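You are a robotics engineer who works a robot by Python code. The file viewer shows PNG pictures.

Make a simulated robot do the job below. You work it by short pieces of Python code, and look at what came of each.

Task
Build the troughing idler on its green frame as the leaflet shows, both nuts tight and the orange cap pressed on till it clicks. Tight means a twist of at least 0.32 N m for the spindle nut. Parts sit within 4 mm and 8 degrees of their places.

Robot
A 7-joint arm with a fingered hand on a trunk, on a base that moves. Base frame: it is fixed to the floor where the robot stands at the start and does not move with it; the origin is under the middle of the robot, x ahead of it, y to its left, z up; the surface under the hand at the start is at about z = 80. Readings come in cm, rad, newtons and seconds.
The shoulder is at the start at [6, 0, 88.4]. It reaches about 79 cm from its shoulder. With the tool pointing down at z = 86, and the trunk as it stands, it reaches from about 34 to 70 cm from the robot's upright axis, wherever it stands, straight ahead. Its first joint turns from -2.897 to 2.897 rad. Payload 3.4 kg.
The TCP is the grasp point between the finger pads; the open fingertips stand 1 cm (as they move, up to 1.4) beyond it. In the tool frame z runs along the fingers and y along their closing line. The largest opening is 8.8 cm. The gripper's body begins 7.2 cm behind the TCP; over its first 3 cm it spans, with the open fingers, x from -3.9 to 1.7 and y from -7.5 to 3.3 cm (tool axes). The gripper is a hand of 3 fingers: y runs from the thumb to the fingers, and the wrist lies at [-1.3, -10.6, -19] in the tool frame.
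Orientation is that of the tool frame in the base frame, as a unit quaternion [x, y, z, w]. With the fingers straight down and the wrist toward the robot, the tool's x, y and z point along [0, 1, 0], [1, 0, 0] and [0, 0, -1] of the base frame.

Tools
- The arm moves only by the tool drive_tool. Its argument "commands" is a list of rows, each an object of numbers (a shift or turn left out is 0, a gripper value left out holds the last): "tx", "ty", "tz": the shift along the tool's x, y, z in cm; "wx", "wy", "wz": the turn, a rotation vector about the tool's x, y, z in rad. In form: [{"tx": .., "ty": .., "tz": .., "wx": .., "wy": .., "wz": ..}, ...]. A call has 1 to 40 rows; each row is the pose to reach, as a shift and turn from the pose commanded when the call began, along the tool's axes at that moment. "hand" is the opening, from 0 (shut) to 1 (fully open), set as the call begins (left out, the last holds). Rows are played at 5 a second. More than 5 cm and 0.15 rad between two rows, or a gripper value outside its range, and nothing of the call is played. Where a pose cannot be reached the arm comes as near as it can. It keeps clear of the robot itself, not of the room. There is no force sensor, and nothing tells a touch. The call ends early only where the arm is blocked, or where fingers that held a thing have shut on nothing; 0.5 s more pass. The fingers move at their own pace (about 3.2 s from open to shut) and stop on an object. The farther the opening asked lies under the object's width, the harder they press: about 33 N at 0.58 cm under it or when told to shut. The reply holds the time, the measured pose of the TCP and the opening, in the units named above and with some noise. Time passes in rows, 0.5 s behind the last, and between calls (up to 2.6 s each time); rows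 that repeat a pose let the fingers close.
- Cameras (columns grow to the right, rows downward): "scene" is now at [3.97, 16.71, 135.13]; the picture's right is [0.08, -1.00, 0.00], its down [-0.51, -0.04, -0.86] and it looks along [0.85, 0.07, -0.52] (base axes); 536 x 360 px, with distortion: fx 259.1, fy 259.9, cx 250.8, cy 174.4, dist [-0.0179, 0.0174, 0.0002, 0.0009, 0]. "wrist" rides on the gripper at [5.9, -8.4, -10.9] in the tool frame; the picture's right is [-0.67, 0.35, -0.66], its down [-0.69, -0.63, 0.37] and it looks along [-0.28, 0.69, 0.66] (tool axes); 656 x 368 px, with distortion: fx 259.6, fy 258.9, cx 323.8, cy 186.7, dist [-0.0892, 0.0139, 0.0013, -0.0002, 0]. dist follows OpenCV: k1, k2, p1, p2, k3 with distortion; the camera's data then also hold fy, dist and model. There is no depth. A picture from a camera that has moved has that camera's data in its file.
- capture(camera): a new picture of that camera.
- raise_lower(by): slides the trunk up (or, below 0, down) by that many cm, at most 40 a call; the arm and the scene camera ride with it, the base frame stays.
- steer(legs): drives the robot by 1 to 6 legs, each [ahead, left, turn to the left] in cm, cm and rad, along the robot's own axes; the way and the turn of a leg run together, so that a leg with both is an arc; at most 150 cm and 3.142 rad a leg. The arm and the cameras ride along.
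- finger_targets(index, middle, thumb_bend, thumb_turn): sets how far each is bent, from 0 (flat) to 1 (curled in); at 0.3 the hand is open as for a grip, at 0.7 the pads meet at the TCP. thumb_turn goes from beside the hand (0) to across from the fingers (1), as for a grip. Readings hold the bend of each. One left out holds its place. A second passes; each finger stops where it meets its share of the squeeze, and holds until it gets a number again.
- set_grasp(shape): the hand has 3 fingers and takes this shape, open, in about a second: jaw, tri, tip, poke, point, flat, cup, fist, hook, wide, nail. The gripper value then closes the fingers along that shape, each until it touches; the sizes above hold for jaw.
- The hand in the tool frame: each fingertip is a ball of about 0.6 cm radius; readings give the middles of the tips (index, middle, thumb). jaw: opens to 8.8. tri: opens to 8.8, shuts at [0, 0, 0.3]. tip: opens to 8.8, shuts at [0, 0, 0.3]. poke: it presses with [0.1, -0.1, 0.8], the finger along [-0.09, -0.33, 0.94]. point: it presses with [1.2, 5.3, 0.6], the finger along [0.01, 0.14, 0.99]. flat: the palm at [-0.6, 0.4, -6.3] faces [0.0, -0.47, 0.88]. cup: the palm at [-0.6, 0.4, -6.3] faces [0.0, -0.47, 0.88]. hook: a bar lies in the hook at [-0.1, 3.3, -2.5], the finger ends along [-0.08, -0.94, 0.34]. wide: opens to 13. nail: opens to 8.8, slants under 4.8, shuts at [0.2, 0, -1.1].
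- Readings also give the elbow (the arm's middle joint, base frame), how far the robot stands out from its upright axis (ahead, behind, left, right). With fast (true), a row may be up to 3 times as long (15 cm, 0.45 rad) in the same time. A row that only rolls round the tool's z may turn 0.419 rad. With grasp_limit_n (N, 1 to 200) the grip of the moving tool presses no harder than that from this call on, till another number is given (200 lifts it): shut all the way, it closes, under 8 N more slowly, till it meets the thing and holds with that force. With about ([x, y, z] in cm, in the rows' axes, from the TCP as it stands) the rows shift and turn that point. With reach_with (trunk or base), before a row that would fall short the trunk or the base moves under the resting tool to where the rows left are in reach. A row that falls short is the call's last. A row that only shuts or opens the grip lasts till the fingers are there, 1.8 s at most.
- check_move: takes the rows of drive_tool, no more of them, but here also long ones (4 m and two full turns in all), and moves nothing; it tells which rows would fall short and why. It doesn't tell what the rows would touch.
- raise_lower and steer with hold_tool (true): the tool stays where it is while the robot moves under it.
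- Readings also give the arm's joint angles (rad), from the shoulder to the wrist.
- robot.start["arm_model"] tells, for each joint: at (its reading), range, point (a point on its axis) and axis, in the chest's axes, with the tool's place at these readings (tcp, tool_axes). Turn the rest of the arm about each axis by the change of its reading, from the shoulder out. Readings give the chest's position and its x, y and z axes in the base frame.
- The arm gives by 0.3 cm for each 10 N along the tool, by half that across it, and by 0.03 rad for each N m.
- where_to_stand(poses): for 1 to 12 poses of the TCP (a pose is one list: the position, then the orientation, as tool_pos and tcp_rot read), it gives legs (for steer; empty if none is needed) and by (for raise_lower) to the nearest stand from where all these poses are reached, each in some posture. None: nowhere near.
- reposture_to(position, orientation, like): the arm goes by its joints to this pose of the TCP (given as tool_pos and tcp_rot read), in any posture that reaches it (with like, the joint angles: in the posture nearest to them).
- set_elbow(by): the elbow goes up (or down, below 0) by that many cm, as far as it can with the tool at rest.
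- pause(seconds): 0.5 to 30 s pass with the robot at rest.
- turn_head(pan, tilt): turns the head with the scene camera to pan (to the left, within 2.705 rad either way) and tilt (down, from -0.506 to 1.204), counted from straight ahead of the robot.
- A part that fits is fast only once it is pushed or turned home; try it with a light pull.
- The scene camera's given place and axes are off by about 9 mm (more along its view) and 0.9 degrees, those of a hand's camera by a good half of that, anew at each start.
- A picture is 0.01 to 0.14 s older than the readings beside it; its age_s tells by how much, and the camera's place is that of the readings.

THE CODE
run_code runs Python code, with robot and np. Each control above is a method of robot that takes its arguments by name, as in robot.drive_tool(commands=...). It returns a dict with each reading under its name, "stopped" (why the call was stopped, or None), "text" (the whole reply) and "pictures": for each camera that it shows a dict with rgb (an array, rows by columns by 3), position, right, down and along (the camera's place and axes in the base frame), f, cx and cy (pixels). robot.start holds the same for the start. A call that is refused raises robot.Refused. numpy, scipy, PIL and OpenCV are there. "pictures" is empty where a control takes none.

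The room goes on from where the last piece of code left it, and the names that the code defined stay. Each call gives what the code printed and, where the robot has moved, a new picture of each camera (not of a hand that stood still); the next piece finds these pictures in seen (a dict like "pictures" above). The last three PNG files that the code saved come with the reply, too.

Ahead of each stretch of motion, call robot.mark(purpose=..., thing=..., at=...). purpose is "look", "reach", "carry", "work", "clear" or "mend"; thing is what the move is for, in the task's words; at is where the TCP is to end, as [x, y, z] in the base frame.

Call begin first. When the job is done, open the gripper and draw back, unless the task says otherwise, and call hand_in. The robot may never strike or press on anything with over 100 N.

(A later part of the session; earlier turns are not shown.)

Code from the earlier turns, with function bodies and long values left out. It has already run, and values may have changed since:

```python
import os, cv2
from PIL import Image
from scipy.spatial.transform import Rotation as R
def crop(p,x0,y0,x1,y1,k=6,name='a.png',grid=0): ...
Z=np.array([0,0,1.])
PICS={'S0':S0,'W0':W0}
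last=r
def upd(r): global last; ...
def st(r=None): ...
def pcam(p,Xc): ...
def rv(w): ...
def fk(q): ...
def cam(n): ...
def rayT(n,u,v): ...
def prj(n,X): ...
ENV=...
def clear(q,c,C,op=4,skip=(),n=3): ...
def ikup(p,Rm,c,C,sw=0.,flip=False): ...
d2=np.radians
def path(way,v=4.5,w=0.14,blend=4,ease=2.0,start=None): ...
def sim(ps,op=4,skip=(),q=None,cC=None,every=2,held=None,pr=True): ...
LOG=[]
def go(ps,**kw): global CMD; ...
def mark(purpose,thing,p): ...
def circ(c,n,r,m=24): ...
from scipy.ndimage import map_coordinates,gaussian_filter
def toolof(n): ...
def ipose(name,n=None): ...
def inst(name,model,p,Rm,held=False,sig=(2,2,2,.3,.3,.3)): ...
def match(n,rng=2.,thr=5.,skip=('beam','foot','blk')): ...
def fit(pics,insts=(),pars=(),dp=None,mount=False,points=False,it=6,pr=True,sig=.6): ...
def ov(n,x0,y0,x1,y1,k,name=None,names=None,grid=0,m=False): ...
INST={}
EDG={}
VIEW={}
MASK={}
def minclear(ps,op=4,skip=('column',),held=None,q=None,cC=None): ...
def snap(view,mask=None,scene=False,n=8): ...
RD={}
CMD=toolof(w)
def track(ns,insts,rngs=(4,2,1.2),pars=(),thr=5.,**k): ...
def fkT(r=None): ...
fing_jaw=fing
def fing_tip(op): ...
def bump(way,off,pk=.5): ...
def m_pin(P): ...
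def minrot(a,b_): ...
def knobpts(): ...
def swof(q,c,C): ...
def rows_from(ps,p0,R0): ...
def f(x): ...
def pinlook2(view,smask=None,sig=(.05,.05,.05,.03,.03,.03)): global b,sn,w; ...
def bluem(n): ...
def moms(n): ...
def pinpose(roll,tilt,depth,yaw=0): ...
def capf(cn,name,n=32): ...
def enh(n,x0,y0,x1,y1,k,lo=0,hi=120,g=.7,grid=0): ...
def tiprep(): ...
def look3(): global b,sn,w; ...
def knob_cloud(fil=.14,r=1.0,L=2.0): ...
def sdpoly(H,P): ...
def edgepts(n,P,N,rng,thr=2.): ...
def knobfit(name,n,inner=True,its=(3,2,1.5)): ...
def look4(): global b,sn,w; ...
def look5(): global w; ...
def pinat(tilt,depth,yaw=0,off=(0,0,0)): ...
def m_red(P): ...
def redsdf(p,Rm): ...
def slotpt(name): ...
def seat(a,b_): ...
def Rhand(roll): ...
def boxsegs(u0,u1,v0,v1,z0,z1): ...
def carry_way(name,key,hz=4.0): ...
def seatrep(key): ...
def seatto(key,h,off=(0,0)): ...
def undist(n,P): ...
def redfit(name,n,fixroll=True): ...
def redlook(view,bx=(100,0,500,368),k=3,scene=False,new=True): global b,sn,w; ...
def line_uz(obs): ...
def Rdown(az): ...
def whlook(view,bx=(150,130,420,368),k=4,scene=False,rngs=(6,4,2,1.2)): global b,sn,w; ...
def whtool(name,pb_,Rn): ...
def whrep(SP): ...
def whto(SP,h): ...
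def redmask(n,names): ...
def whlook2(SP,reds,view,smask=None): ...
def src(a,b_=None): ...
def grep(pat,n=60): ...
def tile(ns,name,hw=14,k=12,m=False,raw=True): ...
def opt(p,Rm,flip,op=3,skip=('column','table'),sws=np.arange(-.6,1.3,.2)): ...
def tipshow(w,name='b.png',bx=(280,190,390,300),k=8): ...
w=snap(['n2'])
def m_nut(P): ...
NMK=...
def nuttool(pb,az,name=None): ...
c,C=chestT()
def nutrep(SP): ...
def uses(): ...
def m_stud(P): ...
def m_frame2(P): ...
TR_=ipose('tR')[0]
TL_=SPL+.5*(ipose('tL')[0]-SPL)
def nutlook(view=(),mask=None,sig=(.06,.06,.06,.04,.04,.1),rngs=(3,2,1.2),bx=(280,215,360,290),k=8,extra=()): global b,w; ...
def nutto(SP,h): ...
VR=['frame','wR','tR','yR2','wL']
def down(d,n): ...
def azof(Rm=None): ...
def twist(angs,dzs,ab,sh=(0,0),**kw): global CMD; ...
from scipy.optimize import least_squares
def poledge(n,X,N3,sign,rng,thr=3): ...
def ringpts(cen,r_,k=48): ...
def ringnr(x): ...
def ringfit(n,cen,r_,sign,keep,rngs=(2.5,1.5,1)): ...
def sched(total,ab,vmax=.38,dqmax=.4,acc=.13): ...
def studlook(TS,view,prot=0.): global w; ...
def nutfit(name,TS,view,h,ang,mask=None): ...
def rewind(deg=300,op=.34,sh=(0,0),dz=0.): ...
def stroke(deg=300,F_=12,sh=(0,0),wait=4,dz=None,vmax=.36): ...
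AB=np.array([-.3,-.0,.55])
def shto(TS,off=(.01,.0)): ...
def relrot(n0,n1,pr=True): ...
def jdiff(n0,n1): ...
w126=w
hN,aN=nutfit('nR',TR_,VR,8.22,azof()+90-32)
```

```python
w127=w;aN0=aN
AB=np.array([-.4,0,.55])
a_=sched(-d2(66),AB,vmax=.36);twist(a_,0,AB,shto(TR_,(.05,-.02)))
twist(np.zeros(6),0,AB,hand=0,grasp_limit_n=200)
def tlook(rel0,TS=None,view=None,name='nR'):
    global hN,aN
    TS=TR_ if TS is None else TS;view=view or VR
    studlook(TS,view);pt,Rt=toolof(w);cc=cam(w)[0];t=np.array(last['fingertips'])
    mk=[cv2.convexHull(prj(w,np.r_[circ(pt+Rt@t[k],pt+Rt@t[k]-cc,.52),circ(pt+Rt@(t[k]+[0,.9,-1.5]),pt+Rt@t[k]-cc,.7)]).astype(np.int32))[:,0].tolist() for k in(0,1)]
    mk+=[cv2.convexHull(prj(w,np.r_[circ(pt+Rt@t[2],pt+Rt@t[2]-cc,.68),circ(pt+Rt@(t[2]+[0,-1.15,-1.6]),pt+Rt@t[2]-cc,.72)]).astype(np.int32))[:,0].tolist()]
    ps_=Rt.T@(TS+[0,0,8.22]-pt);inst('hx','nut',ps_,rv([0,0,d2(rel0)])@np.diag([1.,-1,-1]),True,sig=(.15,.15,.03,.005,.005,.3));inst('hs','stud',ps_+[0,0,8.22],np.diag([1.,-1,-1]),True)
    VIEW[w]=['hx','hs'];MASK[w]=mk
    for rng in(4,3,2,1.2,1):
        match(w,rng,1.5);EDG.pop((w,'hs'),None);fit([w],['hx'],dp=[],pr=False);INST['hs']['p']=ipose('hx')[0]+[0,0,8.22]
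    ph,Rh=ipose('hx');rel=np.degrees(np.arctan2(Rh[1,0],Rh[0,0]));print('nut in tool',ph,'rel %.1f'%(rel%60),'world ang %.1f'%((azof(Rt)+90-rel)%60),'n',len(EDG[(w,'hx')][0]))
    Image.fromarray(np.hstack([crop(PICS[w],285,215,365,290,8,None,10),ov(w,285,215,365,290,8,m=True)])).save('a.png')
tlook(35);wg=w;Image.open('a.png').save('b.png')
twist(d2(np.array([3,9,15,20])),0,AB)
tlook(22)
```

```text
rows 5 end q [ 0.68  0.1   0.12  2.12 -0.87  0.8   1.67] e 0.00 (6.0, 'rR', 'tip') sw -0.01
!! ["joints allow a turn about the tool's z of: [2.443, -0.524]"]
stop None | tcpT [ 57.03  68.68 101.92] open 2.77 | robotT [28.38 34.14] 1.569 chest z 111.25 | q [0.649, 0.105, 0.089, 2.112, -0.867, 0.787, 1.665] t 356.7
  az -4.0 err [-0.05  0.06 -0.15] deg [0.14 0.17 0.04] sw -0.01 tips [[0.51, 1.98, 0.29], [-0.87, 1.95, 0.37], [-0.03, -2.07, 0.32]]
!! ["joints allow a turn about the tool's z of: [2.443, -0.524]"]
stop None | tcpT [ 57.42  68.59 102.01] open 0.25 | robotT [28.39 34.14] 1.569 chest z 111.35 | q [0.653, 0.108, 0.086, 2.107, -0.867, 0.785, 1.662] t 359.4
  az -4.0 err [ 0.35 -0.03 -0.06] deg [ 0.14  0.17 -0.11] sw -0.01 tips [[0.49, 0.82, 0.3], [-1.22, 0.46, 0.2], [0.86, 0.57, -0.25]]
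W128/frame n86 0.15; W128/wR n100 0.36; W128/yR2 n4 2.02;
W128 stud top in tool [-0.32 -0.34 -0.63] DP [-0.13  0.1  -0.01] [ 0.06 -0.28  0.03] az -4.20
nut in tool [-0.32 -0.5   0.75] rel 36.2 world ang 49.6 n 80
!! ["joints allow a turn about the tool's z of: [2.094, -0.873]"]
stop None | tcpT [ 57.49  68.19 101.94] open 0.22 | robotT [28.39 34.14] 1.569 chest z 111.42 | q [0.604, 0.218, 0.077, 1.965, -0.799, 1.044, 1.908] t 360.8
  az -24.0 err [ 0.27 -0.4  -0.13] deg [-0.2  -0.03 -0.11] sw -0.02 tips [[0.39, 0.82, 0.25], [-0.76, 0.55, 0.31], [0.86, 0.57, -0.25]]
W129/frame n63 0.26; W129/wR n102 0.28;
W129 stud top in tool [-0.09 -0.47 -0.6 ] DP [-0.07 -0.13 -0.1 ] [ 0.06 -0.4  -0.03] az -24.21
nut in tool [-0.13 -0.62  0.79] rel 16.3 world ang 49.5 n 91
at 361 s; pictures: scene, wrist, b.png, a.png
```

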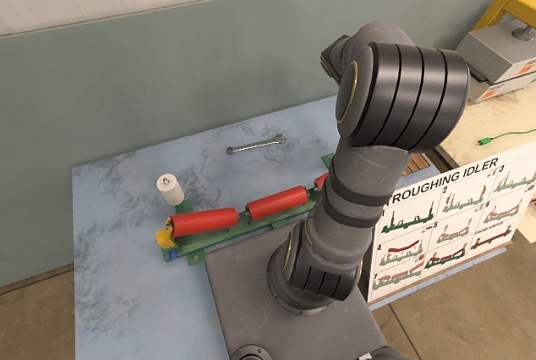

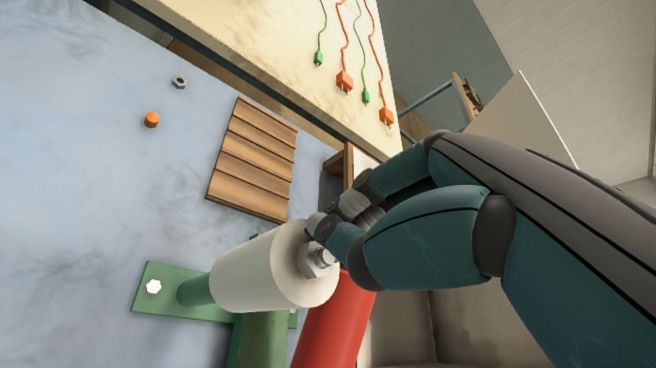

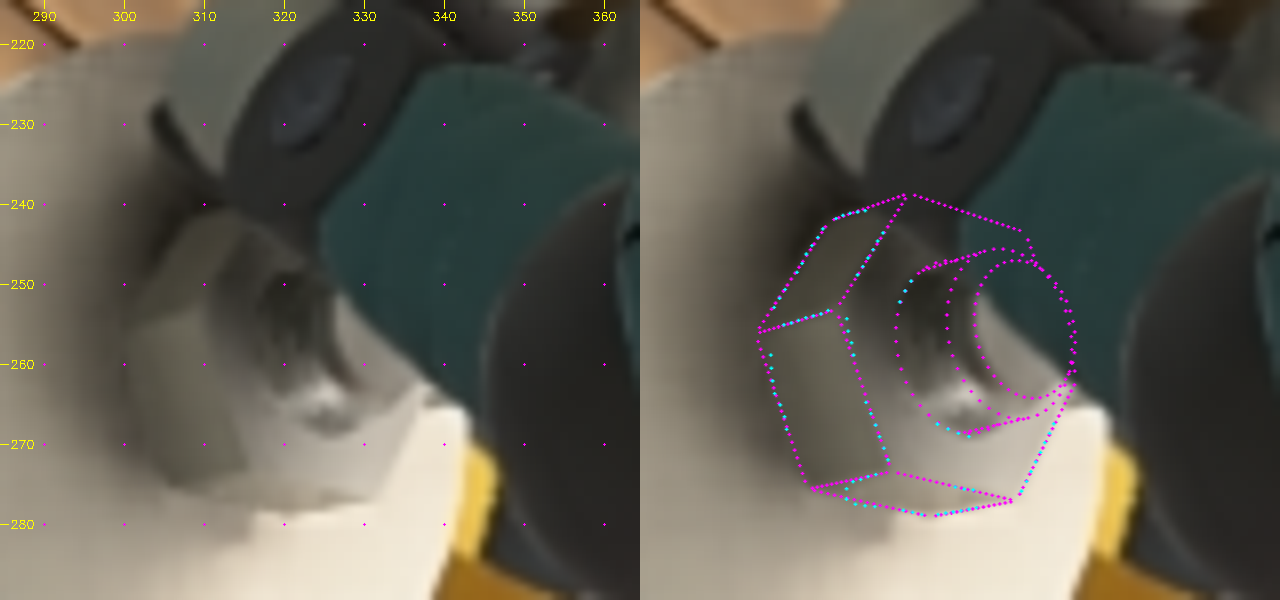

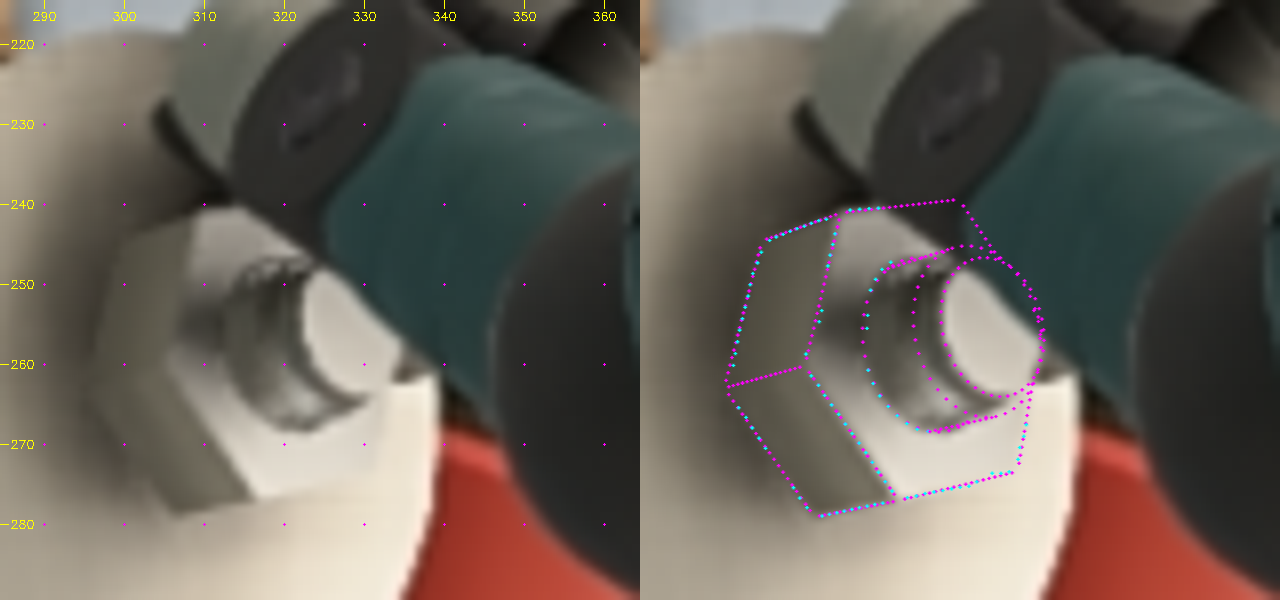

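```python
w129=w
mark('mend','first spindle nut',CMD[0])
twist(np.zeros(5),0,AB,hand=.33)
studlook(TR_,VR);hN,aN=nutfit('nR',TR_,VR,8.22,49.5)
relrot(w129,w);jdiff(w129,w);print(last['text'])
```

```text
!! ["joints allow a turn about the tool's z of: [2.094, -0.873]"]
stop None | tcpT [ 57.23  68.67 101.94] open 3.05 | robotT [28.38 34.14] 1.569 chest z 111.23 | q [0.599, 0.222, 0.082, 1.962, -0.796, 1.045, 1.916] t 362.8
  az -24.0 err [ 0.02  0.08 -0.13] deg [ 0.21 -0.05  0.01] sw -0.02 tips [[0.47, 1.98, 0.29], [-0.8, 2.03, 0.3], [0.0, -2.14, 0.24]]
W130/frame n67 0.31; W130/wR n94 0.34; W130/yR2 n11 0.69;
W130 stud top in tool [-0.37  0.03 -0.62] DP [-0.14  0.07 -0.14] [-0.01 -0.26  0.06] az -24.09
nR n 51 pos [-0.05 -0.03  8.16] ang 55.9 rel. hand 10.0
W129 -> W130 n 143 far 60 res 0.103 shift [ 0.29 -0.51  0.01] turn deg [0.15 0.28 0.02] => twist 0.01 N m
   by joints: shift [ 0.2  -0.4   0.09] turn [ 0.21  0.21 -0.07]
clock: 362.8
tool_pos: [88.48, 12.74, 101.94]
tcp_rot: [0.978, 0.208, 0.003, 0.003]
opening: 3.05
shape: jaw
bend: [0.57, 0.56, 0.56, 1.0]
fingertips: [[0.47, 1.98, 0.29], [-0.8, 2.03, 0.3], [0.0, -2.14, 0.24]]
joint angles: [0.599, 0.222, 0.082, 1.962, -0.796, 1.045, 1.916]
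elbow: [57.25, 13.26, 135.88]
joints allow a turn about the tool's z of: [2.094, -0.873]
trunk travel left (down, up): [-58.6, 0.4]
robot x, y, heading: [43.94, 6.38, 0.836]
stands out: [45.9, 26.6, 26.7, 33.2]
chest position: [44.2, 6.37, 111.23]
chest axes: [[0.6708, 0.7416, 0.0004], [-0.7416, 0.6708, -0.0002], [-0.0004, -0.0002, 1.0]]
head pan, tilt: [-0.349, 1.051]
at 363 s; pictures: scene, wrist, a.png
```

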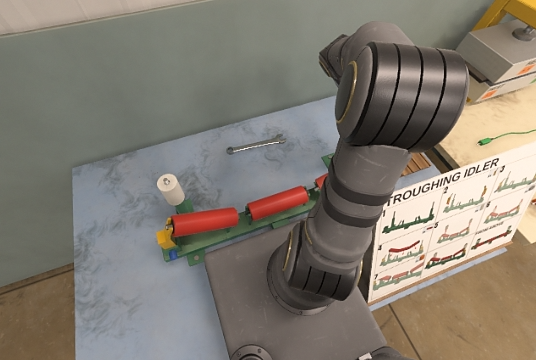

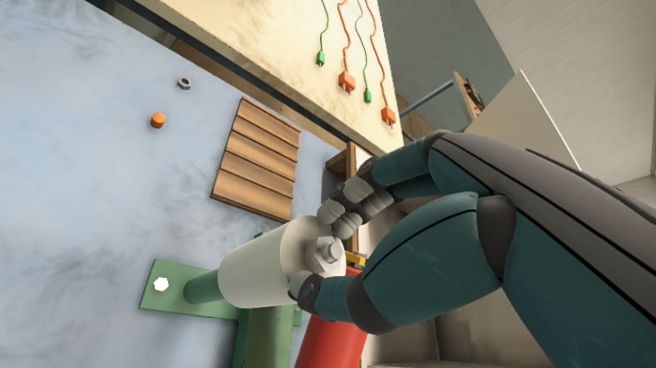

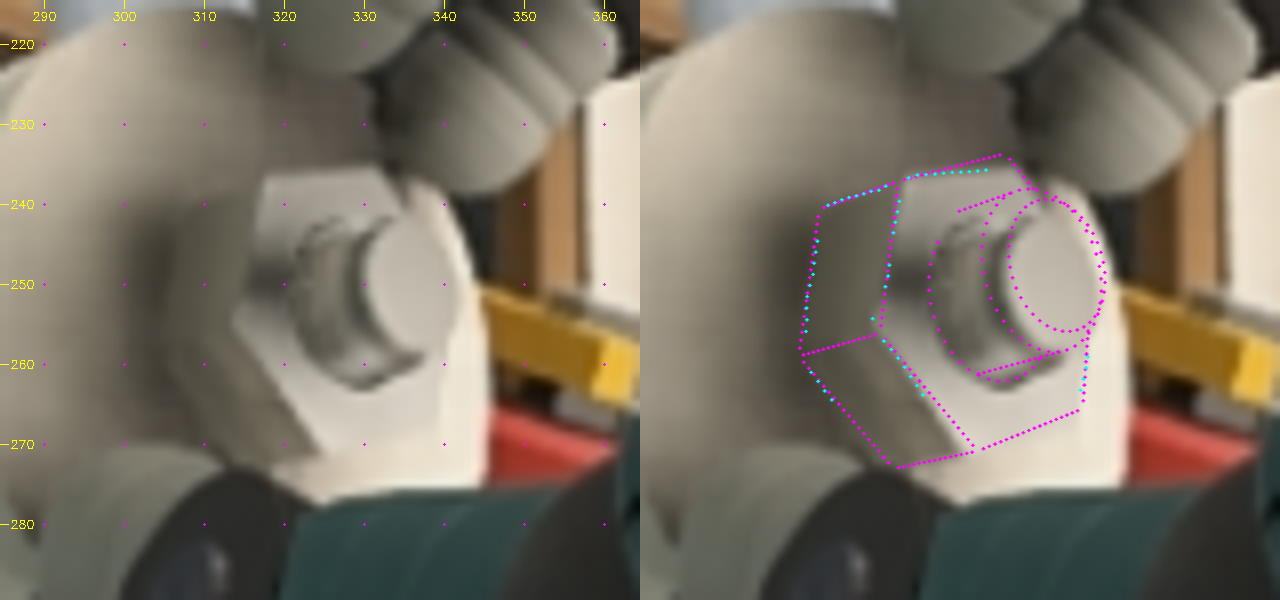

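```python
w130=w
for n in ['W106','W107','W108','W112','W113','W114','W115','W116','W117','W119','W121','W122','W124','W125','W126','W127','W128','W129','W130']:
    print(n,RD[n]['opening'],RD[n]['bend'],RD[n]['fingertips'])
print([k for k in robot.start.keys()])
prev=None
for cm,r in LOG:
    if r.get('shape')!='jaw' and r['fingertips']!=prev: print(r['clock'],r['shape'],r['opening'],r['bend'],r['fingertips']);prev=r['fingertips']
```

```text
W106 2.78 [0.58, 0.58, 0.57, 1.0] [[0.47, 1.92, 0.3], [-0.88, 2.06, 0.27], [-0.02, -1.96, 0.24]]
W107 1.47 [0.69, 0.65, 0.64, 1.0] [[0.4, 0.89, 0.22], [-0.98, 1.26, 0.35], [0.09, -1.13, 0.27]]
W108 0.98 [0.68, 0.64, 0.66, 1.0] [[0.44, 0.83, 0.32], [-0.88, 1.21, 0.4], [-0.13, -1.09, 0.18]]
W112 1.23 [0.7, 0.66, 0.64, 1.0] [[0.52, 0.81, 0.33], [-0.91, 1.17, 0.32], [0.0, -1.19, 0.21]]
W113 1.14 [0.7, 0.67, 0.65, 1.0] [[0.38, 0.72, 0.19], [-1.06, 1.13, 0.22], [0.0, -1.19, 0.21]]
W114 1.22 [0.71, 0.67, 0.64, 1.0] [[0.38, 0.72, 0.19], [-1.06, 1.13, 0.22], [-0.03, -1.27, 0.19]]
W115 1.1 [0.7, 0.65, 0.65, 1.0] [[0.55, 0.85, 0.26], [-0.95, 1.19, 0.31], [0.0, -1.17, 0.15]]
W116 2.86 [0.57, 0.56, 0.57, 1.0] [[0.5, 2.0, 0.27], [-0.81, 2.18, 0.26], [0.01, -2.11, 0.31]]
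W117 0.79 [0.7, 0.65, 0.67, 1.0] [[0.48, 0.76, 0.18], [-1.08, 1.22, 0.26], [0.13, -1.06, 0.3]]
W119 1.17 [0.7, 0.66, 0.63, 1.0] [[0.4, 0.67, 0.26], [-0.9, 1.11, 0.25], [-0.04, -1.34, 0.2]]
W121 0.81 [0.69, 0.65, 0.67, 1.0] [[0.5, 0.87, 0.32], [-0.96, 1.06, 0.42], [0.06, -1.1, 0.31]]
W122 0.76 [0.67, 0.64, 0.67, 1.0] [[0.5, 0.87, 0.32], [-0.96, 1.19, 0.48], [-0.01, -1.15, 0.29]]
W124 1.44 [0.66, 0.64, 0.65, 1.0] [[0.47, 1.22, 0.15], [-0.9, 1.23, 0.29], [0.01, -1.15, 0.2]]
W125 1.25 [0.67, 0.64, 0.66, 1.0] [[0.45, 1.1, 0.19], [-0.9, 1.19, 0.39], [-0.12, -1.18, 0.3]]
W126 1.2 [0.66, 0.66, 0.66, 1.0] [[0.48, 1.15, 0.23], [-0.93, 1.07, 0.31], [-0.54, -1.16, 0.16]]
W127 2.76 [0.58, 0.57, 0.57, 1.0] [[0.51, 1.98, 0.29], [-0.87, 1.95, 0.37], [-0.03, -2.07, 0.32]]
W128 0.25 [0.7, 0.71, 0.77, 0.98] [[0.49, 0.82, 0.3], [-1.22, 0.46, 0.2], [0.86, 0.57, -0.25]]
W129 0.22 [0.7, 0.71, 0.79, 0.98] [[0.39, 0.82, 0.25], [-0.76, 0.55, 0.31], [0.86, 0.57, -0.25]]
W130 3.05 [0.57, 0.56, 0.56, 1.0] [[0.47, 1.98, 0.29], [-0.8, 2.03, 0.3], [0.0, -2.14, 0.24]]
['stopped', 'text', 'clock', 'tool_pos', 'tcp_rot', 'opening', 'shape', 'bend', 'fingertips', 'joint angles', 'elbow', 'trunk travel left (down, up)', 'robot x, y, heading', 'stands out', 'chest position', 'chest axes', 'head pan, tilt', 'pictures', 'arm_model']
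97.4 tip 3.6 [0.54, 0.93, 0.53, 1.0] [[0.01, 2.3, 0.33], [-0.84, -0.25, -4.03], [0.03, -2.33, 0.18]]
100.7 tip 1.58 [0.64, 0.98, 0.62, 1.0] [[0.01, 1.28, 0.3], [-0.72, -0.3, -4.52], [0.15, -1.2, 0.17]]
102.4 tip 1.57 [0.64, 1.0, 0.62, 1.0] [[0.01, 1.28, 0.3], [-0.74, -0.19, -4.96], [0.01, -1.31, 0.17]]
116.5 tip 1.52 [0.64, 1.0, 0.63, 1.0] [[0.12, 1.29, 0.34], [-0.74, -0.19, -4.96], [0.01, -1.31, 0.17]]
117.4 tip 1.49 [0.64, 1.0, 0.63, 1.0] [[-0.05, 1.2, 0.33], [-0.74, -0.19, -4.96], [-0.02, -1.38, 0.19]]
118.6 tip 1.43 [0.65, 1.0, 0.63, 1.0] [[0.13, 1.19, 0.32], [-0.74, -0.19, -4.96], [0.1, -1.28, 0.18]]
120.0 tip 3.64 [0.53, 0.94, 0.54, 1.0] [[0.04, 2.4, 0.23], [-0.72, -0.26, -4.15], [0.0, -2.46, 0.3]]
125.9 tip 3.69 [0.53, 0.93, 0.53, 1.0] [[0.04, 2.4, 0.23], [-0.7, -0.29, -3.86], [0.0, -2.46, 0.3]]
129.2 tip 1.8 [0.64, 0.97, 0.63, 1.0] [[0.71, 1.21, 0.37], [-0.68, -0.31, -4.48], [0.01, -1.28, 0.24]]
131.4 tip 1.29 [0.64, 1.0, 0.64, 0.99] [[-0.06, 1.26, 0.35], [-0.69, -0.22, -4.92], [0.42, -1.33, 0.16]]
137.2 tip 0.65 [0.73, 1.0, 0.67, 1.0] [[0.52, 0.1, -0.04], [-0.66, -0.12, -5.06], [-0.4, -0.48, 0.07]]
139.5 tip 0.73 [0.73, 1.0, 0.67, 1.0] [[0.26, 0.1, 0.03], [-0.68, -0.07, -5.03], [-0.5, -0.3, 0.0]]
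142.0 tip 3.48 [0.55, 0.93, 0.54, 1.0] [[-0.02, 2.28, 0.32], [-0.71, -0.24, -3.96], [-0.05, -2.27, 0.26]]
145.6 tip 1.35 [0.62, 0.99, 0.63, 1.0] [[0.0, 1.28, 0.44], [-0.74, -0.35, -4.66], [-0.03, -1.4, 0.3]]
147.7 tip 1.34 [0.62, 1.0, 0.64, 1.0] [[0.0, 1.28, 0.44], [-0.69, -0.16, -4.89], [-0.03, -1.4, 0.3]]
154.4 tip 1.41 [0.63, 1.0, 0.64, 1.0] [[0.08, 1.3, 0.36], [-0.69, -0.16, -4.89], [-0.03, -1.4, 0.3]]
156.6 tip 1.33 [0.63, 1.0, 0.64, 1.0] [[0.07, 1.37, 0.31], [-0.69, -0.16, -4.89], [-0.03, -1.4, 0.3]]
158.1 tip 1.57 [0.63, 1.0, 0.63, 1.0] [[0.04, 1.36, 0.26], [-0.69, -0.16, -4.89], [0.12, -1.38, 0.19]]
159.6 tip 1.47 [0.63, 1.0, 0.63, 1.0] [[0.04, 1.36, 0.26], [-0.69, -0.16, -4.89], [-0.04, -1.52, 0.31]]
160.7 tip 1.47 [0.63, 1.0, 0.63, 1.0] [[0.04, 1.36, 0.26], [-0.69, -0.16, -4.89], [-0.06, -1.44, 0.23]]
161.9 tip 1.59 [0.63, 1.0, 0.62, 1.0] [[0.04, 1.36, 0.26], [-0.69, -0.16, -4.89], [0.16, -1.36, 0.19]]
163.4 tip 1.51 [0.63, 1.0, 0.63, 1.0] [[0.04, 1.36, 0.26], [-0.69, -0.16, -4.89], [0.06, -1.49, 0.18]]
165.6 tip 1.56 [0.63, 1.0, 0.63, 1.0] [[0.04, 1.36, 0.26], [-0.69, -0.16, -4.89], [-0.03, -1.37, 0.23]]
167.1 tip 1.54 [0.63, 1.0, 0.63, 1.0] [[0.1, 1.37, 0.3], [-0.69, -0.16, -4.89], [0.07, -1.45, 0.18]]
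168.7 tip 3.59 [0.54, 0.93, 0.54, 1.0] [[0.0, 2.4, 0.27], [-0.72, -0.31, -3.97], [0.02, -2.4, 0.25]]
171.4 tip 3.6 [0.54, 0.93, 0.53, 1.0] [[-0.03, 2.27, 0.33], [-0.72, -0.31, -3.97], [0.04, -2.47, 0.16]]
at 363 s; pictures: none, as the robot has not moved
```

```python
crop(PICS['W114'],30,0,215,155,7,'a.png')
print(robot.start['text'][:3000])
grep(r'leaf',25)
```

```text
clock: 0.0
tool_pos: [34.42, 22.53, 99.27]
tcp_rot: [0.707, 0.707, 0.0, 0.0]
opening: 8.77
shape: jaw
bend: [0.3, 0.3, 0.3, 0.97]
fingertips: [[0.44, 4.95, 0.21], [-0.85, 5.0, 0.3], [-0.02, -4.99, 0.15]]
joint angles: [-0.675, -0.262, 0.154, 1.819, -0.463, 1.159, 0.929]
elbow: [3.13, -1.7, 114.44]
trunk travel left (down, up): [-35.7, 23.3]
robot x, y, heading: [-0.17, -0.01, -0.004]
stands out: [40.8, 24.5, 30.2, 23.6]
chest position: [-0.03, -0.05, 88.32]
chest axes: [[1.0, 0.0, 0.0007], [0.0, 1.0, -0.0008], [-0.0007, 0.0008, 1.0]]
head pan, tilt: [0.08, 0.543]
code3 5 for n,o in dict(wh2top=[s3(741,478),w2(738,104)],ring=[s3(551,590),w2(509,26)],yel=[s3(701,484),w2(693,80)],blue=[s3(914,708),w2(772,449)],sock=[s3(403,803),w2(128,56)],sock2=[s3(427,834),w2(121,130)],sock3=[s3(477,807),
code6 28 robot.mark(purpose='look',thing='leaflet and parts',at=list(B([64.4,15.5,99.3])))
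code8 2 robot.mark(purpose='look',thing='leaflet',at=list(B([102.4,16.5,99.3])))
code9 2 robot.mark(purpose='look',thing='parts behind the leaflet',at=list(B([102,16.4,122])))
code20 44 Rleaf=np.array([[1,0,0],[0,.5,.866],[0,-.866,.5]]).T
code20 46 ENV=dict(table=box(-26,89,27.3,98,70,80.4),wall=box(-100,200,99.5,110,0,200),leaf=lambda X:sdbox(X,np.array([63,37.7,101.2]),np.array([21.2,15.1,.3]),Rleaf),
code48 2 ENV['leaf']=lambda X:sdbox(X,np.array([63,37.8,100.7]),np.array([21.2,15.1,.35]),Rleaf)
code243 2 grep(r'leaf',25)
at 363 s; pictures: a.png
```

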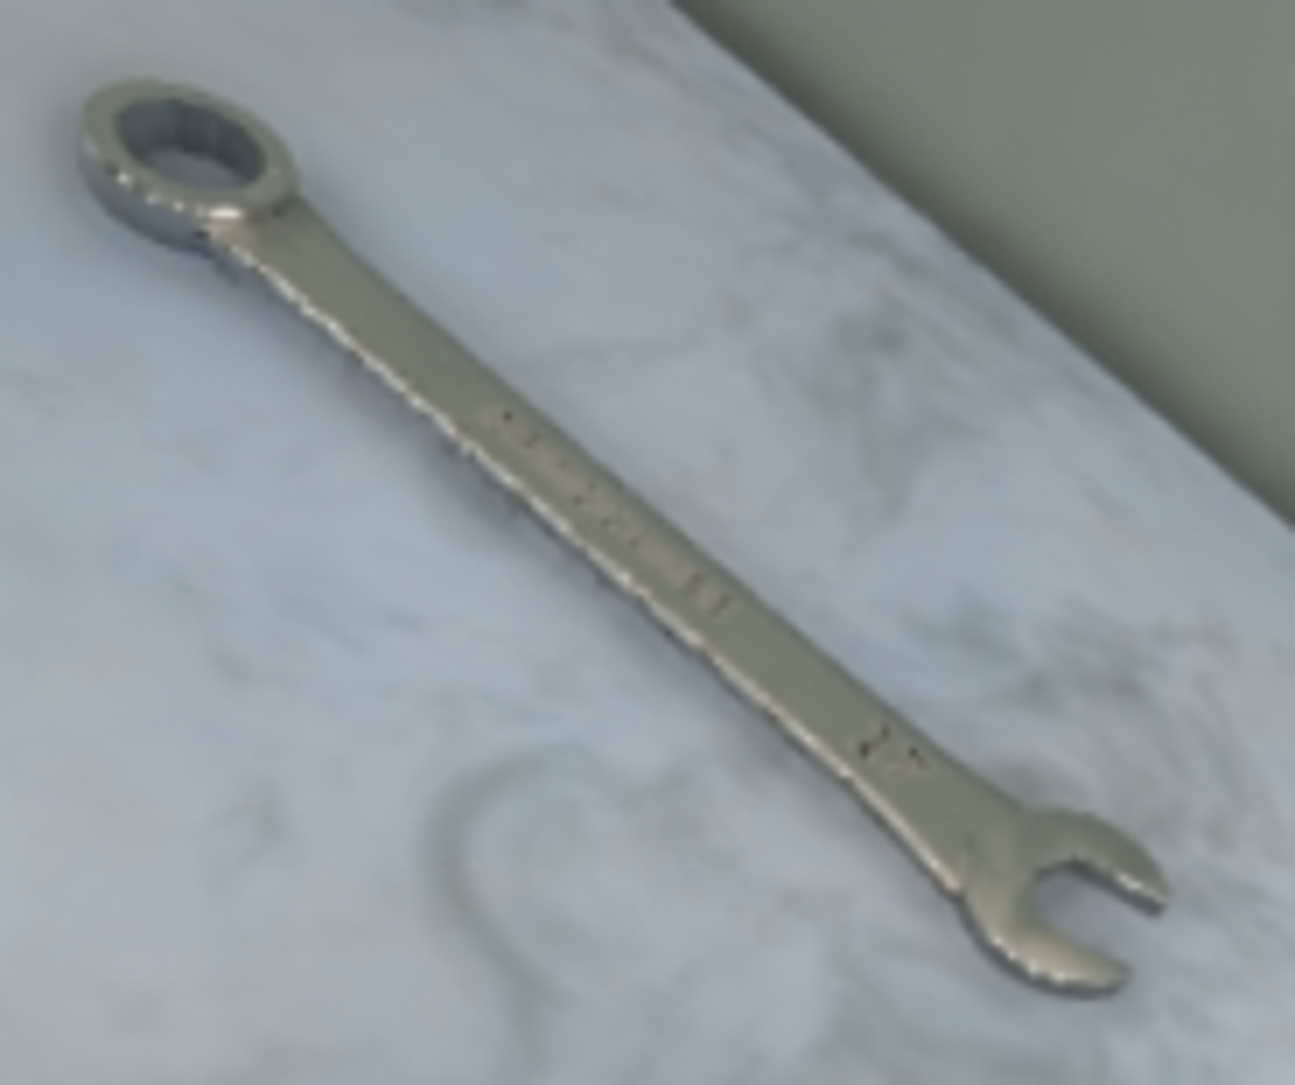

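```python
def Rside(h,tau=25):
    hv=np.array([np.cos(d2(h)),np.sin(d2(h)),0]);z_=hv*np.cos(d2(tau))-Z*np.sin(d2(tau));x_=hv*np.sin(d2(tau))+Z*np.cos(d2(tau));return np.array([x_,np.cross(z_,x_),z_]).T
AS=np.array([.03,0,.28])
def sidep(TS,h,tau=25,hz=8.62,back=0.): Rm=Rside(h,tau);return TS+[0,0,hz]-Rm@(AS+[0,0,back]),Rm
fing=fing_tip
for TS,hs in((TR_,(50,40,20,0,-20,-40)),(TL_,(270,250,230,210,200,110,90,70,50))):
  for h in hs:
    for sw in(0,.4,.8):
        q,L=ikup(*sidep(TS,h),c,C,sw,False);print(h,sw,q,round(L,1),clear(q,c,C,1.5,('column','wR','wL','spR','spL'),2))
```

```text
50 0 [ 0.39  0.19  0.    2.59 -1.99  1.05 -2.2 ] 22.8 [(3.8, 'rR', 'fing'), (4.2, 'yR', 'fing')]
50 0.4 [-0.76  0.44 -1.14  2.59 -1.9   0.72 -2.04] 22.8 [(3.8, 'rR', 'fing'), (4.2, 'yR', 'fing')]
50 0.8 [-0.98  0.82 -1.34  2.59 -1.9   0.39 -1.82] 22.8 [(3.8, 'rR', 'fing'), (4.2, 'yR', 'fing')]
40 0 [ 0.3   0.26  0.    2.47 -1.71  1.13 -2.28] 25.8 [(4.0, 'rR', 'fing'), (4.5, 'yR', 'fing')]
40 0.4 [-0.7   0.48 -1.01  2.47 -1.52  0.79 -2.26] 25.8 [(4.0, 'rR', 'fing'), (4.5, 'yR', 'fing')]
40 0.8 [-0.96  0.84 -1.28  2.47 -1.22  0.45 -2.38] 25.8 [(4.0, 'rR', 'fing'), (4.5, 'yR', 'fing')]
20 0 [ 0.24  0.43 -0.    2.18 -1.3   1.33 -2.39] 32.7 [(4.7, 'rR', 'fing'), (5.4, 'yR', 'fing')]
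20 0.4 [-0.49  0.58 -0.79  2.18 -1.02  1.03 -2.53] 32.7 [(4.7, 'rR', 'fing'), (5.4, 'yR', 'fing')]
20 0.8 [-0.81  0.9  -1.16  2.18 -0.61  0.79 -2.82] 32.7 [(4.7, 'rR', 'fing'), (5.4, 'yR', 'fing')]
0 0 [ 0.26  0.61  0.    1.85 -1.03  1.55 -2.45] 39.9 [(5.6, 'rR', 'fing'), (6.4, 'yR', 'fing')]
0 0.4 [-0.27  0.72 -0.63  1.85 -0.73  1.33 -2.64] 39.9 [(5.6, 'rR', 'fing'), (6.4, 'yR', 'fing')]
0 0.8 [-0.58  0.98 -1.04  1.85 -0.37  1.17 -2.9 ] 39.9 [(5.6, 'rR', 'fing'), (6.4, 'yR', 'fing')]
-20 0 [ 0.33  0.81  0.    1.5  -0.82  1.8  -2.46] 46.6 [(6.1, 'rR', 'tip'), (6.6, 'yR', 'tip')]
-20 0.4 [-0.05  0.88 -0.53  1.5  -0.54  1.65 -2.65] 46.6 [(6.1, 'rR', 'tip'), (6.6, 'yR', 'tip')]
-20 0.8 [-0.31  1.08 -0.95  1.5  -0.23  1.55 -2.89] 46.6 [(6.1, 'rR', 'tip'), (6.6, 'yR', 'tip')]
-40 0 [ 0.42  1.02 -0.    1.11 -0.65  2.07 -2.42] 52.2 [(5.4, 'wall', 'hand0'), (5.6, 'leaf', 'upper')]
-40 0.4 [ 0.16  1.07 -0.46  1.11 -0.38  1.98 -2.61] 52.2 [(5.4, 'wall', 'hand0'), (6.4, 'rR', 'tip')]
-40 0.8 [-0.03  1.21 -0.87  1.11 -0.11  1.93 -2.81] 52.2 [(5.4, 'wall', 'hand0'), (6.4, 'rR', 'tip')]
270 0 [-0.24  0.83  0.    1.45  0.88  1.78 -1.18] 47.4 [(7.1, 'wall', 'hand0'), (7.2, 'rL', 'tip')]
270 0.4 [-0.6   0.91 -0.52  1.45  1.16  1.98 -1.31] 47.4 [(7.1, 'wall', 'hand0'), (7.2, 'rL', 'tip')]
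270 0.8 [-0.85  1.1  -0.94  1.45  1.44  2.22 -1.38] 47.4 [(7.1, 'wall', 'hand0'), (7.2, 'rL', 'tip')]
250 0 [-0.14  0.66  0.    1.77  1.06  1.55 -1.19] 41.7 [(7.1, 'rL', 'tip'), (7.5, 'yL', 'tip')]
250 0.4 [-0.62  0.76 -0.6   1.77  1.33  1.82 -1.3 ] 41.7 [(7.1, 'rL', 'tip'), (7.5, 'yL', 'tip')]
250 0.8 [-0.92  1.   -1.02  1.77  1.6   2.1  -1.33] 41.7 [(7.1, 'rL', 'tip'), (7.5, 'yL', 'tip')]
230 0 [-0.06  0.49 -0.    2.08  1.28  1.35 -1.26] 35.1 [(6.7, 'rL', 'tip'), (7.1, 'yL', 'tip')]
230 0.4 [-0.72  0.62 -0.73  2.08  1.53  1.66 -1.31] 35.1 [(6.7, 'rL', 'tip'), (7.1, 'yL', 'tip')]
230 0.8 [-1.04  0.92 -1.12  2.08  1.78  1.98 -1.28] 35.1 [(6.7, 'rL', 'tip'), (7.1, 'yL', 'tip')]
210 0 [-0.03  0.31  0.    2.38  1.6   1.18 -1.37] 27.9 [(6.4, 'rL', 'tip'), (6.8, 'yL', 'tip')]
210 0.4 [-0.94  0.5  -0.93  2.38  1.8   1.51 -1.32] 27.9 [(6.4, 'rL', 'tip'), (6.8, 'yL', 'tip')]
210 0.8 [-1.23  0.85 -1.24  2.38  2.02  1.84 -1.21] 27.9 [(6.4, 'rL', 'tip'), (6.8, 'yL', 'tip')]
200 0 [-0.05  0.22  0.    2.52  1.8   1.1  -1.44] 24.3 [(6.3, 'rL', 'tip'), (6.6, 'yL', 'tip')]
200 0.4 [-1.12  0.46 -1.07  2.52  1.96  1.44 -1.33] 24.3 [(6.3, 'rL', 'tip'), (6.6, 'yL', 'tip')]
200 0.8 [-1.36  0.83 -1.31  2.52  2.16  1.75 -1.16] 24.3 [(6.3, 'rL', 'tip'), (6.6, 'yL', 'tip')]
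110 0 [-1.29  0.28  0.    2.43 -1.37  1.29 -2.29] 26.7 [(3.4, 'rL', 'hand4'), (4.3, 'yL', 'hand4')]
110 0.4 [-2.25  0.49 -0.97  2.43 -1.11  0.96 -2.42] 26.7 [(-2.9, 'mast', 'elb'), (3.4, 'rL', 'hand4')]
110 0.8 [-2.53  0.84 -1.27  2.43 -0.7   0.69 -2.71] 26.7 [(-6.6, 'mast', 'fore0'), (3.4, 'rL', 'hand4')]
90 0 [-1.27  0.46  0.    2.13 -1.06  1.48 -2.35] 33.9 [(3.4, 'rL', 'hand4'), (3.6, 'yL', 'hand4')]
90 0.4 [-1.97  0.6  -0.76  2.13 -0.78  1.22 -2.55] 33.9 [(-1.5, 'mast', 'elb'), (3.4, 'rL', 'hand4')]
90 0.8 [-2.29  0.91 -1.14  2.13 -0.41  1.04 -2.85] 33.9 [(-6.6, 'mast', 'elb'), (3.4, 'rL', 'hand4')]
70 0 [-1.2   0.63 -0.    1.82 -0.83  1.69 -2.37] 40.7 [(3.7, 'rL', 'hand5'), (3.9, 'yL', 'hand5')]
70 0.4 [-1.72  0.74 -0.62  1.82 -0.56  1.5  -2.59] 40.7 [(2.3, 'mast', 'upper2'), (3.7, 'rL', 'hand5')]
70 0.8 [-2.02  0.99 -1.03  1.82 -0.25  1.38 -2.86] 40.7 [(-2.8, 'mast', 'upper2'), (3.7, 'rL', 'hand5')]
50 0 [-1.1   0.8   0.    1.5  -0.65  1.91 -2.34] 46.5 [(3.8, 'rL', 'fing'), (3.8, 'yL', 'fing')]
50 0.4 [-1.49  0.88 -0.53  1.5  -0.39  1.78 -2.56] 46.5 [(3.8, 'rL', 'fing'), (3.8, 'yL', 'fing')]
50 0.8 [-1.75  1.08 -0.95  1.5  -0.12  1.72 -2.81] 46.5 [(1.9, 'mast', 'upper'), (3.8, 'rL', 'fing')]
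at 363 s; pictures: none, as the robot has not moved
```

```python
def Rside(h,tau=28):
    hv=np.array([np.cos(d2(h)),np.sin(d2(h)),0]);z_=hv*np.cos(d2(tau))-Z*np.sin(d2(tau));x_=-(hv*np.sin(d2(tau))+Z*np.cos(d2(tau)));return np.array([x_,np.cross(z_,x_),z_]).T
def sidep(TS,h,tau=28,hz=8.62,back=0.): Rm=Rside(h,tau);return TS+[0,0,hz]-Rm@(AS+[0,0,back]),Rm
print(np.abs(Rside(-114,90)-Rdown(-24)).max())
for TS,hs in((TR_,(-20,-30,-50,-70,-90,-105,50,70,90,110)),(TL_,(210,190,170,150,140,50,30,10,-10))):
  for h in hs:
    for sw in(0,.4):
        q,L=ikup(*sidep(TS,h),c,C,sw,False);print(h,sw,q,round(L,1),clear(q,c,C,1.5,('column','wR','wL','spR','spL'),2))
```

```text
1.1102230246251565e-16
-20 0 [ 0.37  0.12 -0.    2.49 -2.03  0.88  1.36] 25.3 [(6.1, 'rR', 'tip'), (6.6, 'yR', 'tip')]
-20 0.4 [-0.89  0.42 -1.3   2.49 -2.01  0.56  1.59] 25.3 [(6.1, 'rR', 'tip'), (6.6, 'yR', 'tip')]
-30 0 [ 0.31  0.21  0.    2.36 -1.78  0.98  1.27] 28.3 [(6.2, 'rR', 'tip'), (6.7, 'yR', 'tip')]
-30 0.4 [-0.76  0.45 -1.12  2.36 -1.61  0.64  1.33] 28.3 [(6.2, 'rR', 'tip'), (6.7, 'yR', 'tip')]
-50 0 [ 0.28  0.39 -0.    2.08 -1.41  1.2   1.16] 35.0 [(6.5, 'rR', 'tip'), (7.1, 'yR', 'tip')]
-50 0.4 [-0.47  0.55 -0.84  2.08 -1.11  0.9   1.05] 35.0 [(6.5, 'rR', 'tip'), (7.1, 'yR', 'tip')]
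-70 0 [ 0.31  0.58  0.    1.77 -1.16  1.44  1.1 ] 41.7 [(6.9, 'rR', 'tip'), (7.5, 'yR', 'tip')]
-70 0.4 [-0.22  0.69 -0.66  1.77 -0.83  1.2   0.94] 41.7 [(6.9, 'rR', 'tip'), (7.5, 'yR', 'tip')]
-90 0 [ 0.38  0.78 -0.    1.43 -0.97  1.69  1.08] 47.7 [(6.9, 'leaf', 'upper'), (6.9, 'rR', 'tip')]
-90 0.4 [ 0.    0.85 -0.54  1.43 -0.66  1.52  0.92] 47.7 [(6.9, 'rR', 'tip'), (7.3, 'yR', 'tip')]
-105 0 [ 0.45  0.93  0.    1.16 -0.87  1.9   1.08] 51.6 [(5.8, 'leaf', 'upper'), (6.6, 'rR', 'tip')]
-105 0.4 [ 0.16  0.98 -0.49  1.16 -0.56  1.76  0.93] 51.6 [(6.5, 'wall', 'hand0'), (6.7, 'rR', 'tip')]
50 0 [1.25 0.18 0.   2.41 1.62 1.08 2.49] 27.3 [(-1.6, 'leaf', 'hand0'), (3.0, 'sup', 'hand0')]
50 0.4 [ 0.11  0.43 -1.18  2.41  1.81  1.42  2.54] 27.3 [(-1.6, 'leaf', 'hand0'), (3.0, 'sup', 'hand0')]
70 0 [1.3  0.36 0.   2.13 1.26 1.32 2.55] 33.8 [(-1.3, 'leaf', 'hand0'), (4.7, 'rR', 'hand6')]
70 0.4 [ 0.5   0.53 -0.88  2.13  1.51  1.64  2.49] 33.8 [(-1.3, 'leaf', 'hand0'), (4.7, 'rR', 'hand6')]
90 0 [ 1.28  0.55 -0.    1.82  1.01  1.56  2.57] 40.6 [(1.1, 'leaf', 'hand0'), (5.3, 'rR', 'fing')]
90 0.4 [ 0.72  0.67 -0.68  1.82  1.27  1.83  2.45] 40.6 [(1.2, 'leaf', 'hand0'), (5.3, 'rR', 'fing')]
110 0 [1.22 0.74 0.   1.49 0.82 1.82 2.55] 46.8 [(3.7, 'leaf', 'upper'), (4.4, 'rR', 'fing')]
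110 0.4 [ 0.82  0.82 -0.56  1.49  1.08  2.02  2.4 ] 46.8 [(3.9, 'leaf', 'upper'), (4.4, 'rR', 'fing')]
210 0 [-0.28  0.75  0.    1.47  0.61  1.95  2.4 ] 47.1 [(6.4, 'rL', 'tip'), (6.7, 'yL', 'tip')]
210 0.4 [-0.67  0.83 -0.55  1.47  0.84  2.12  2.19] 47.1 [(6.4, 'rL', 'tip'), (6.7, 'yL', 'tip')]
190 0 [-0.18  0.59  0.    1.76  0.8   1.74  2.47] 41.9 [(6.1, 'rL', 'tip'), (6.5, 'yL', 'tip')]
190 0.4 [-0.7   0.7  -0.65  1.76  1.03  1.96  2.29] 41.9 [(6.1, 'rL', 'tip'), (6.5, 'yL', 'tip')]
170 0 [-0.11  0.41 -0.    2.05  1.    1.52  2.49] 35.7 [(5.5, 'rL', 'fing'), (6.0, 'yL', 'fing')]
170 0.4 [-0.83  0.56 -0.81  2.05  1.24  1.8   2.35] 35.7 [(5.5, 'rL', 'fing'), (6.0, 'yL', 'fing')]
150 0 [-0.08  0.23  0.    2.34  1.27  1.31  2.48] 29.0 [(4.8, 'rL', 'fing'), (5.2, 'yL', 'fing')]
150 0.4 [-1.11  0.46 -1.09  2.34  1.49  1.64  2.41] 29.0 [(4.8, 'rL', 'fing'), (5.2, 'yL', 'fing')]
140 0 [-0.09  0.13 -0.    2.47  1.43  1.2   2.46] 25.6 [(4.6, 'rL', 'fing'), (4.9, 'yL', 'fing')]
140 0.4 [-1.34  0.42 -1.28  2.47  1.64  1.55  2.45] 25.6 [(4.6, 'rL', 'fing'), (4.8, 'yL', 'fing')]
50 0 [-1.23  0.13  0.    2.47 -1.66  1.06  1.3 ] 25.6 [(4.8, 'rL', 'cam'), (4.8, 'yL', 'cam')]
50 0.4 [-2.48  0.42 -1.28  2.47 -1.46  0.72  1.29] 25.6 [(-1.4, 'mast', 'elb'), (4.8, 'rL', 'cam')]
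30 0 [-1.24  0.32  0.    2.2  -1.33  1.27  1.22] 32.4 [(5.1, 'yL', 'fing'), (5.3, 'rL', 'fing')]
30 0.4 [-2.1   0.51 -0.93  2.2  -1.04  0.96  1.08] 32.4 [(-1.9, 'mast', 'elb'), (5.1, 'yL', 'fing')]
10 0 [-1.19  0.5   0.    1.9  -1.09  1.48  1.18] 38.9 [(5.5, 'yL', 'fing'), (5.6, 'rL', 'fing')]
10 0.4 [-1.8   0.63 -0.72  1.9  -0.79  1.24  1.  ] 38.9 [(1.2, 'mast', 'elb'), (5.5, 'yL', 'fing')]
-10 0 [-1.1   0.67  0.    1.61 -0.91  1.7   1.18] 44.6 [(6.0, 'yL', 'fing'), (6.1, 'rL', 'tip')]
-10 0.4 [-1.55  0.77 -0.6   1.61 -0.62  1.52  0.99] 44.6 [(4.8, 'mast', 'upper2'), (6.0, 'yL', 'fing')]
at 363 s; pictures: none, as the robot has not moved
```

```python
h0=-20
way=[(CMD[0]+[0,0,2.6],CMD[1]),(TR_+[-1.5,2,13],Rside(-65,55)),sidep(TR_,h0,back=4.5)]
psA=path(way,v=2.5,w=.145,blend=2,ease=2);fing=fing_jaw;qe=sim(psA,3,('column',),every=2);fing=fing_tip;print(swof(qe,c,C))
qe=sim([sidep(TR_,h0,back=b_) for b_ in (3,1.5,0)]+[sidep(TR_,h_) for h_ in range(h0-10,-101,-10)],2.5,('column',),q=qe,every=2)
m=minclear(psA[2:],3);assert m['e']<.05 and m['arm'][0]>.8
mark('reach','first spindle nut',sidep(TR_,h0)[0])
go(psA)
upd(robot.set_grasp(shape='tip'));st();print(last['fingertips'],swof(np.array(last['joint angles']),c,C))
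w=snap(VR+['nR']);capf('wrist',w,16);inst('nR','nut',TR_+[0,0,8.22],rv([0,0,d2(49.5)]),False,sig=(.02,.02,.15,.01,.01,.3));ov(w,200,150,420,340,5,'a.png')
```

```text
0 [ 57.21  68.59 103.25] [ 0.6   0.19  0.08  1.95 -0.78  1.07  1.88] e0.0 dq0.03 [(0.9, 'spR', 'tip'), (1.4, 'wR', 'tip')] 
2 [ 56.83  68.96 104.95] [ 0.59  0.19  0.11  1.92 -0.83  1.13  1.68] e0.0 dq0.10 [(2.0, 'spR', 'tip'), (3.0, 'wR', 'tip')] 
4 [ 56.38  69.4  105.29] [ 0.56  0.2   0.14  1.91 -0.9   1.14  1.49] e0.0 dq0.10 [(2.3, 'spR', 'tip'), (3.3, 'wR', 'tip')] 
6 [ 55.93  69.83 105.63] [ 0.55  0.21  0.16  1.92 -0.97  1.15  1.29] e0.0 dq0.10 [(2.7, 'spR', 'tip'), (3.7, 'wR', 'tip')] 
8 [ 55.44  70.21 105.87] [ 0.53  0.2   0.19  1.95 -1.04  1.13  1.11] e0.0 dq0.08 [(3.1, 'spR', 'tip'), (3.9, 'wR', 'tip')] 
10 [ 54.71  70.06 105.26] [ 0.48  0.15  0.2   2.11 -1.25  1.05  1.12] e0.0 dq0.11 [(2.9, 'spR', 'tip'), (3.4, 'wR', 'tip')] 
12 [ 53.97  69.89 104.63] [ 0.45  0.1   0.22  2.28 -1.48  0.99  1.15] e0.0 dq0.12 [(3.0, 'spR', 'tip'), (3.0, 'wR', 'tip')] 
14 [ 53.24  69.72 103.99] [ 0.44  0.06  0.22  2.44 -1.75  0.94  1.21] e0.0 dq0.14 [(2.7, 'wR', 'tip'), (3.2, 'spR', 'tip')] 
15 [ 53.05  69.68 103.83] [ 0.44  0.05  0.22  2.47 -1.82  0.94  1.22] e0.0 dq0.07 [(2.7, 'wR', 'tip'), (3.4, 'spR', 'tip')] 
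(np.float64(-0.01115164597116172), array([ 29.97,  44.81, 137.13]))
0 [ 54.3   69.23 103.13] [ 0.46  0.07  0.2   2.48 -1.89  0.92  1.27] e0.0 dq0.07 [(1.5, 'wR', 'tip'), (2.0, 'spR', 'tip')] 
1 [ 55.54  68.78 102.43] [ 0.49  0.09  0.17  2.49 -1.96  0.9   1.31] e0.0 dq0.07 [(0.6, 'wR', 'tip'), (1.1, 'spR', 'tip')] 
2 [ 56.78  68.32 101.72] [ 0.52  0.12  0.14  2.49 -2.04  0.89  1.36] e0.0 dq0.07 [(-0.1, 'wR', 'tip'), (0.7, 'spR', 'tip')] 
3 [ 56.8   68.36 101.72] [ 0.48  0.21  0.17  2.37 -1.79  1.01  1.27] e0.0 dq0.24 [(-0.1, 'wR', 'tip'), (0.7, 'spR', 'tip')] 
4 [ 56.83  68.39 101.72] [ 0.45  0.3   0.18  2.23 -1.61  1.13  1.21] e0.0 dq0.19 [(-0.1, 'wR', 'tip'), (0.6, 'spR', 'tip')] 
5 [ 56.85  68.42 101.72] [ 0.44  0.4   0.18  2.08 -1.45  1.26  1.17] e0.0 dq0.15 [(-0.1, 'wR', 'tip'), (0.6, 'spR', 'tip')] 
6 [ 56.89  68.44 101.72] [ 0.44  0.49  0.17  1.93 -1.33  1.38  1.14] e0.0 dq0.15 [(-0.1, 'wR', 'tip'), (0.6, 'spR', 'tip')] 
7 [ 56.92  68.46 101.72] [ 0.44  0.59  0.16  1.77 -1.22  1.5   1.12] e0.0 dq0.16 [(-0.1, 'wR', 'tip'), (0.6, 'spR', 'tip')] 
8 [ 56.96  68.47 101.72] [ 0.45  0.68  0.14  1.6  -1.12  1.62  1.11] e0.0 dq0.17 [(-0.1, 'wR', 'tip'), (0.6, 'spR', 'tip')] 
9 [ 57.    68.48 101.72] [ 0.46  0.78  0.12  1.43 -1.04  1.74  1.11] e0.0 dq0.17 [(-0.1, 'wR', 'tip'), (0.6, 'spR', 'tip')] 
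10 [ 57.04  68.47 101.72] [ 0.48  0.88  0.09  1.25 -0.96  1.86  1.11] e0.0 dq0.18 [(-0.1, 'wR', 'tip'), (0.6, 'spR', 'tip')] 
!! ["joints allow a turn about the tool's z of: [1.92, -3.84]"]
stop None | tcpT [ 53.07  69.78 103.83] open 3.04 | robotT [28.38 34.14] 1.569 chest z 111.23 | q [0.405, 0.051, 0.182, 2.468, -1.82, 0.929, 1.227] t 366.6
  err [ 0.02  0.1  -0.  ] deg [0.21 0.26 0.09] elbow [ 30.09  44.94 137.05] tips [[0.47, 1.98, 0.29], [-0.8, 2.03, 0.3], [0.0, -2.14, 0.24]]
stop None | tcpT [ 53.07  69.75 103.87] open 8.22 | robotT [28.38 34.14] 1.569 chest z 111.23 | q [0.403, 0.051, 0.182, 2.47, -1.819, 0.929, 1.227] t 367.5
[[-0.04, 4.89, 0.19], [-0.8, -0.18, -3.54], [0.0, -4.97, 0.08]] (np.float64(-0.01007809997821311), array([ 29.98,  44.92, 137.11]))
at 367 s; pictures: scene, wrist, a.png
```

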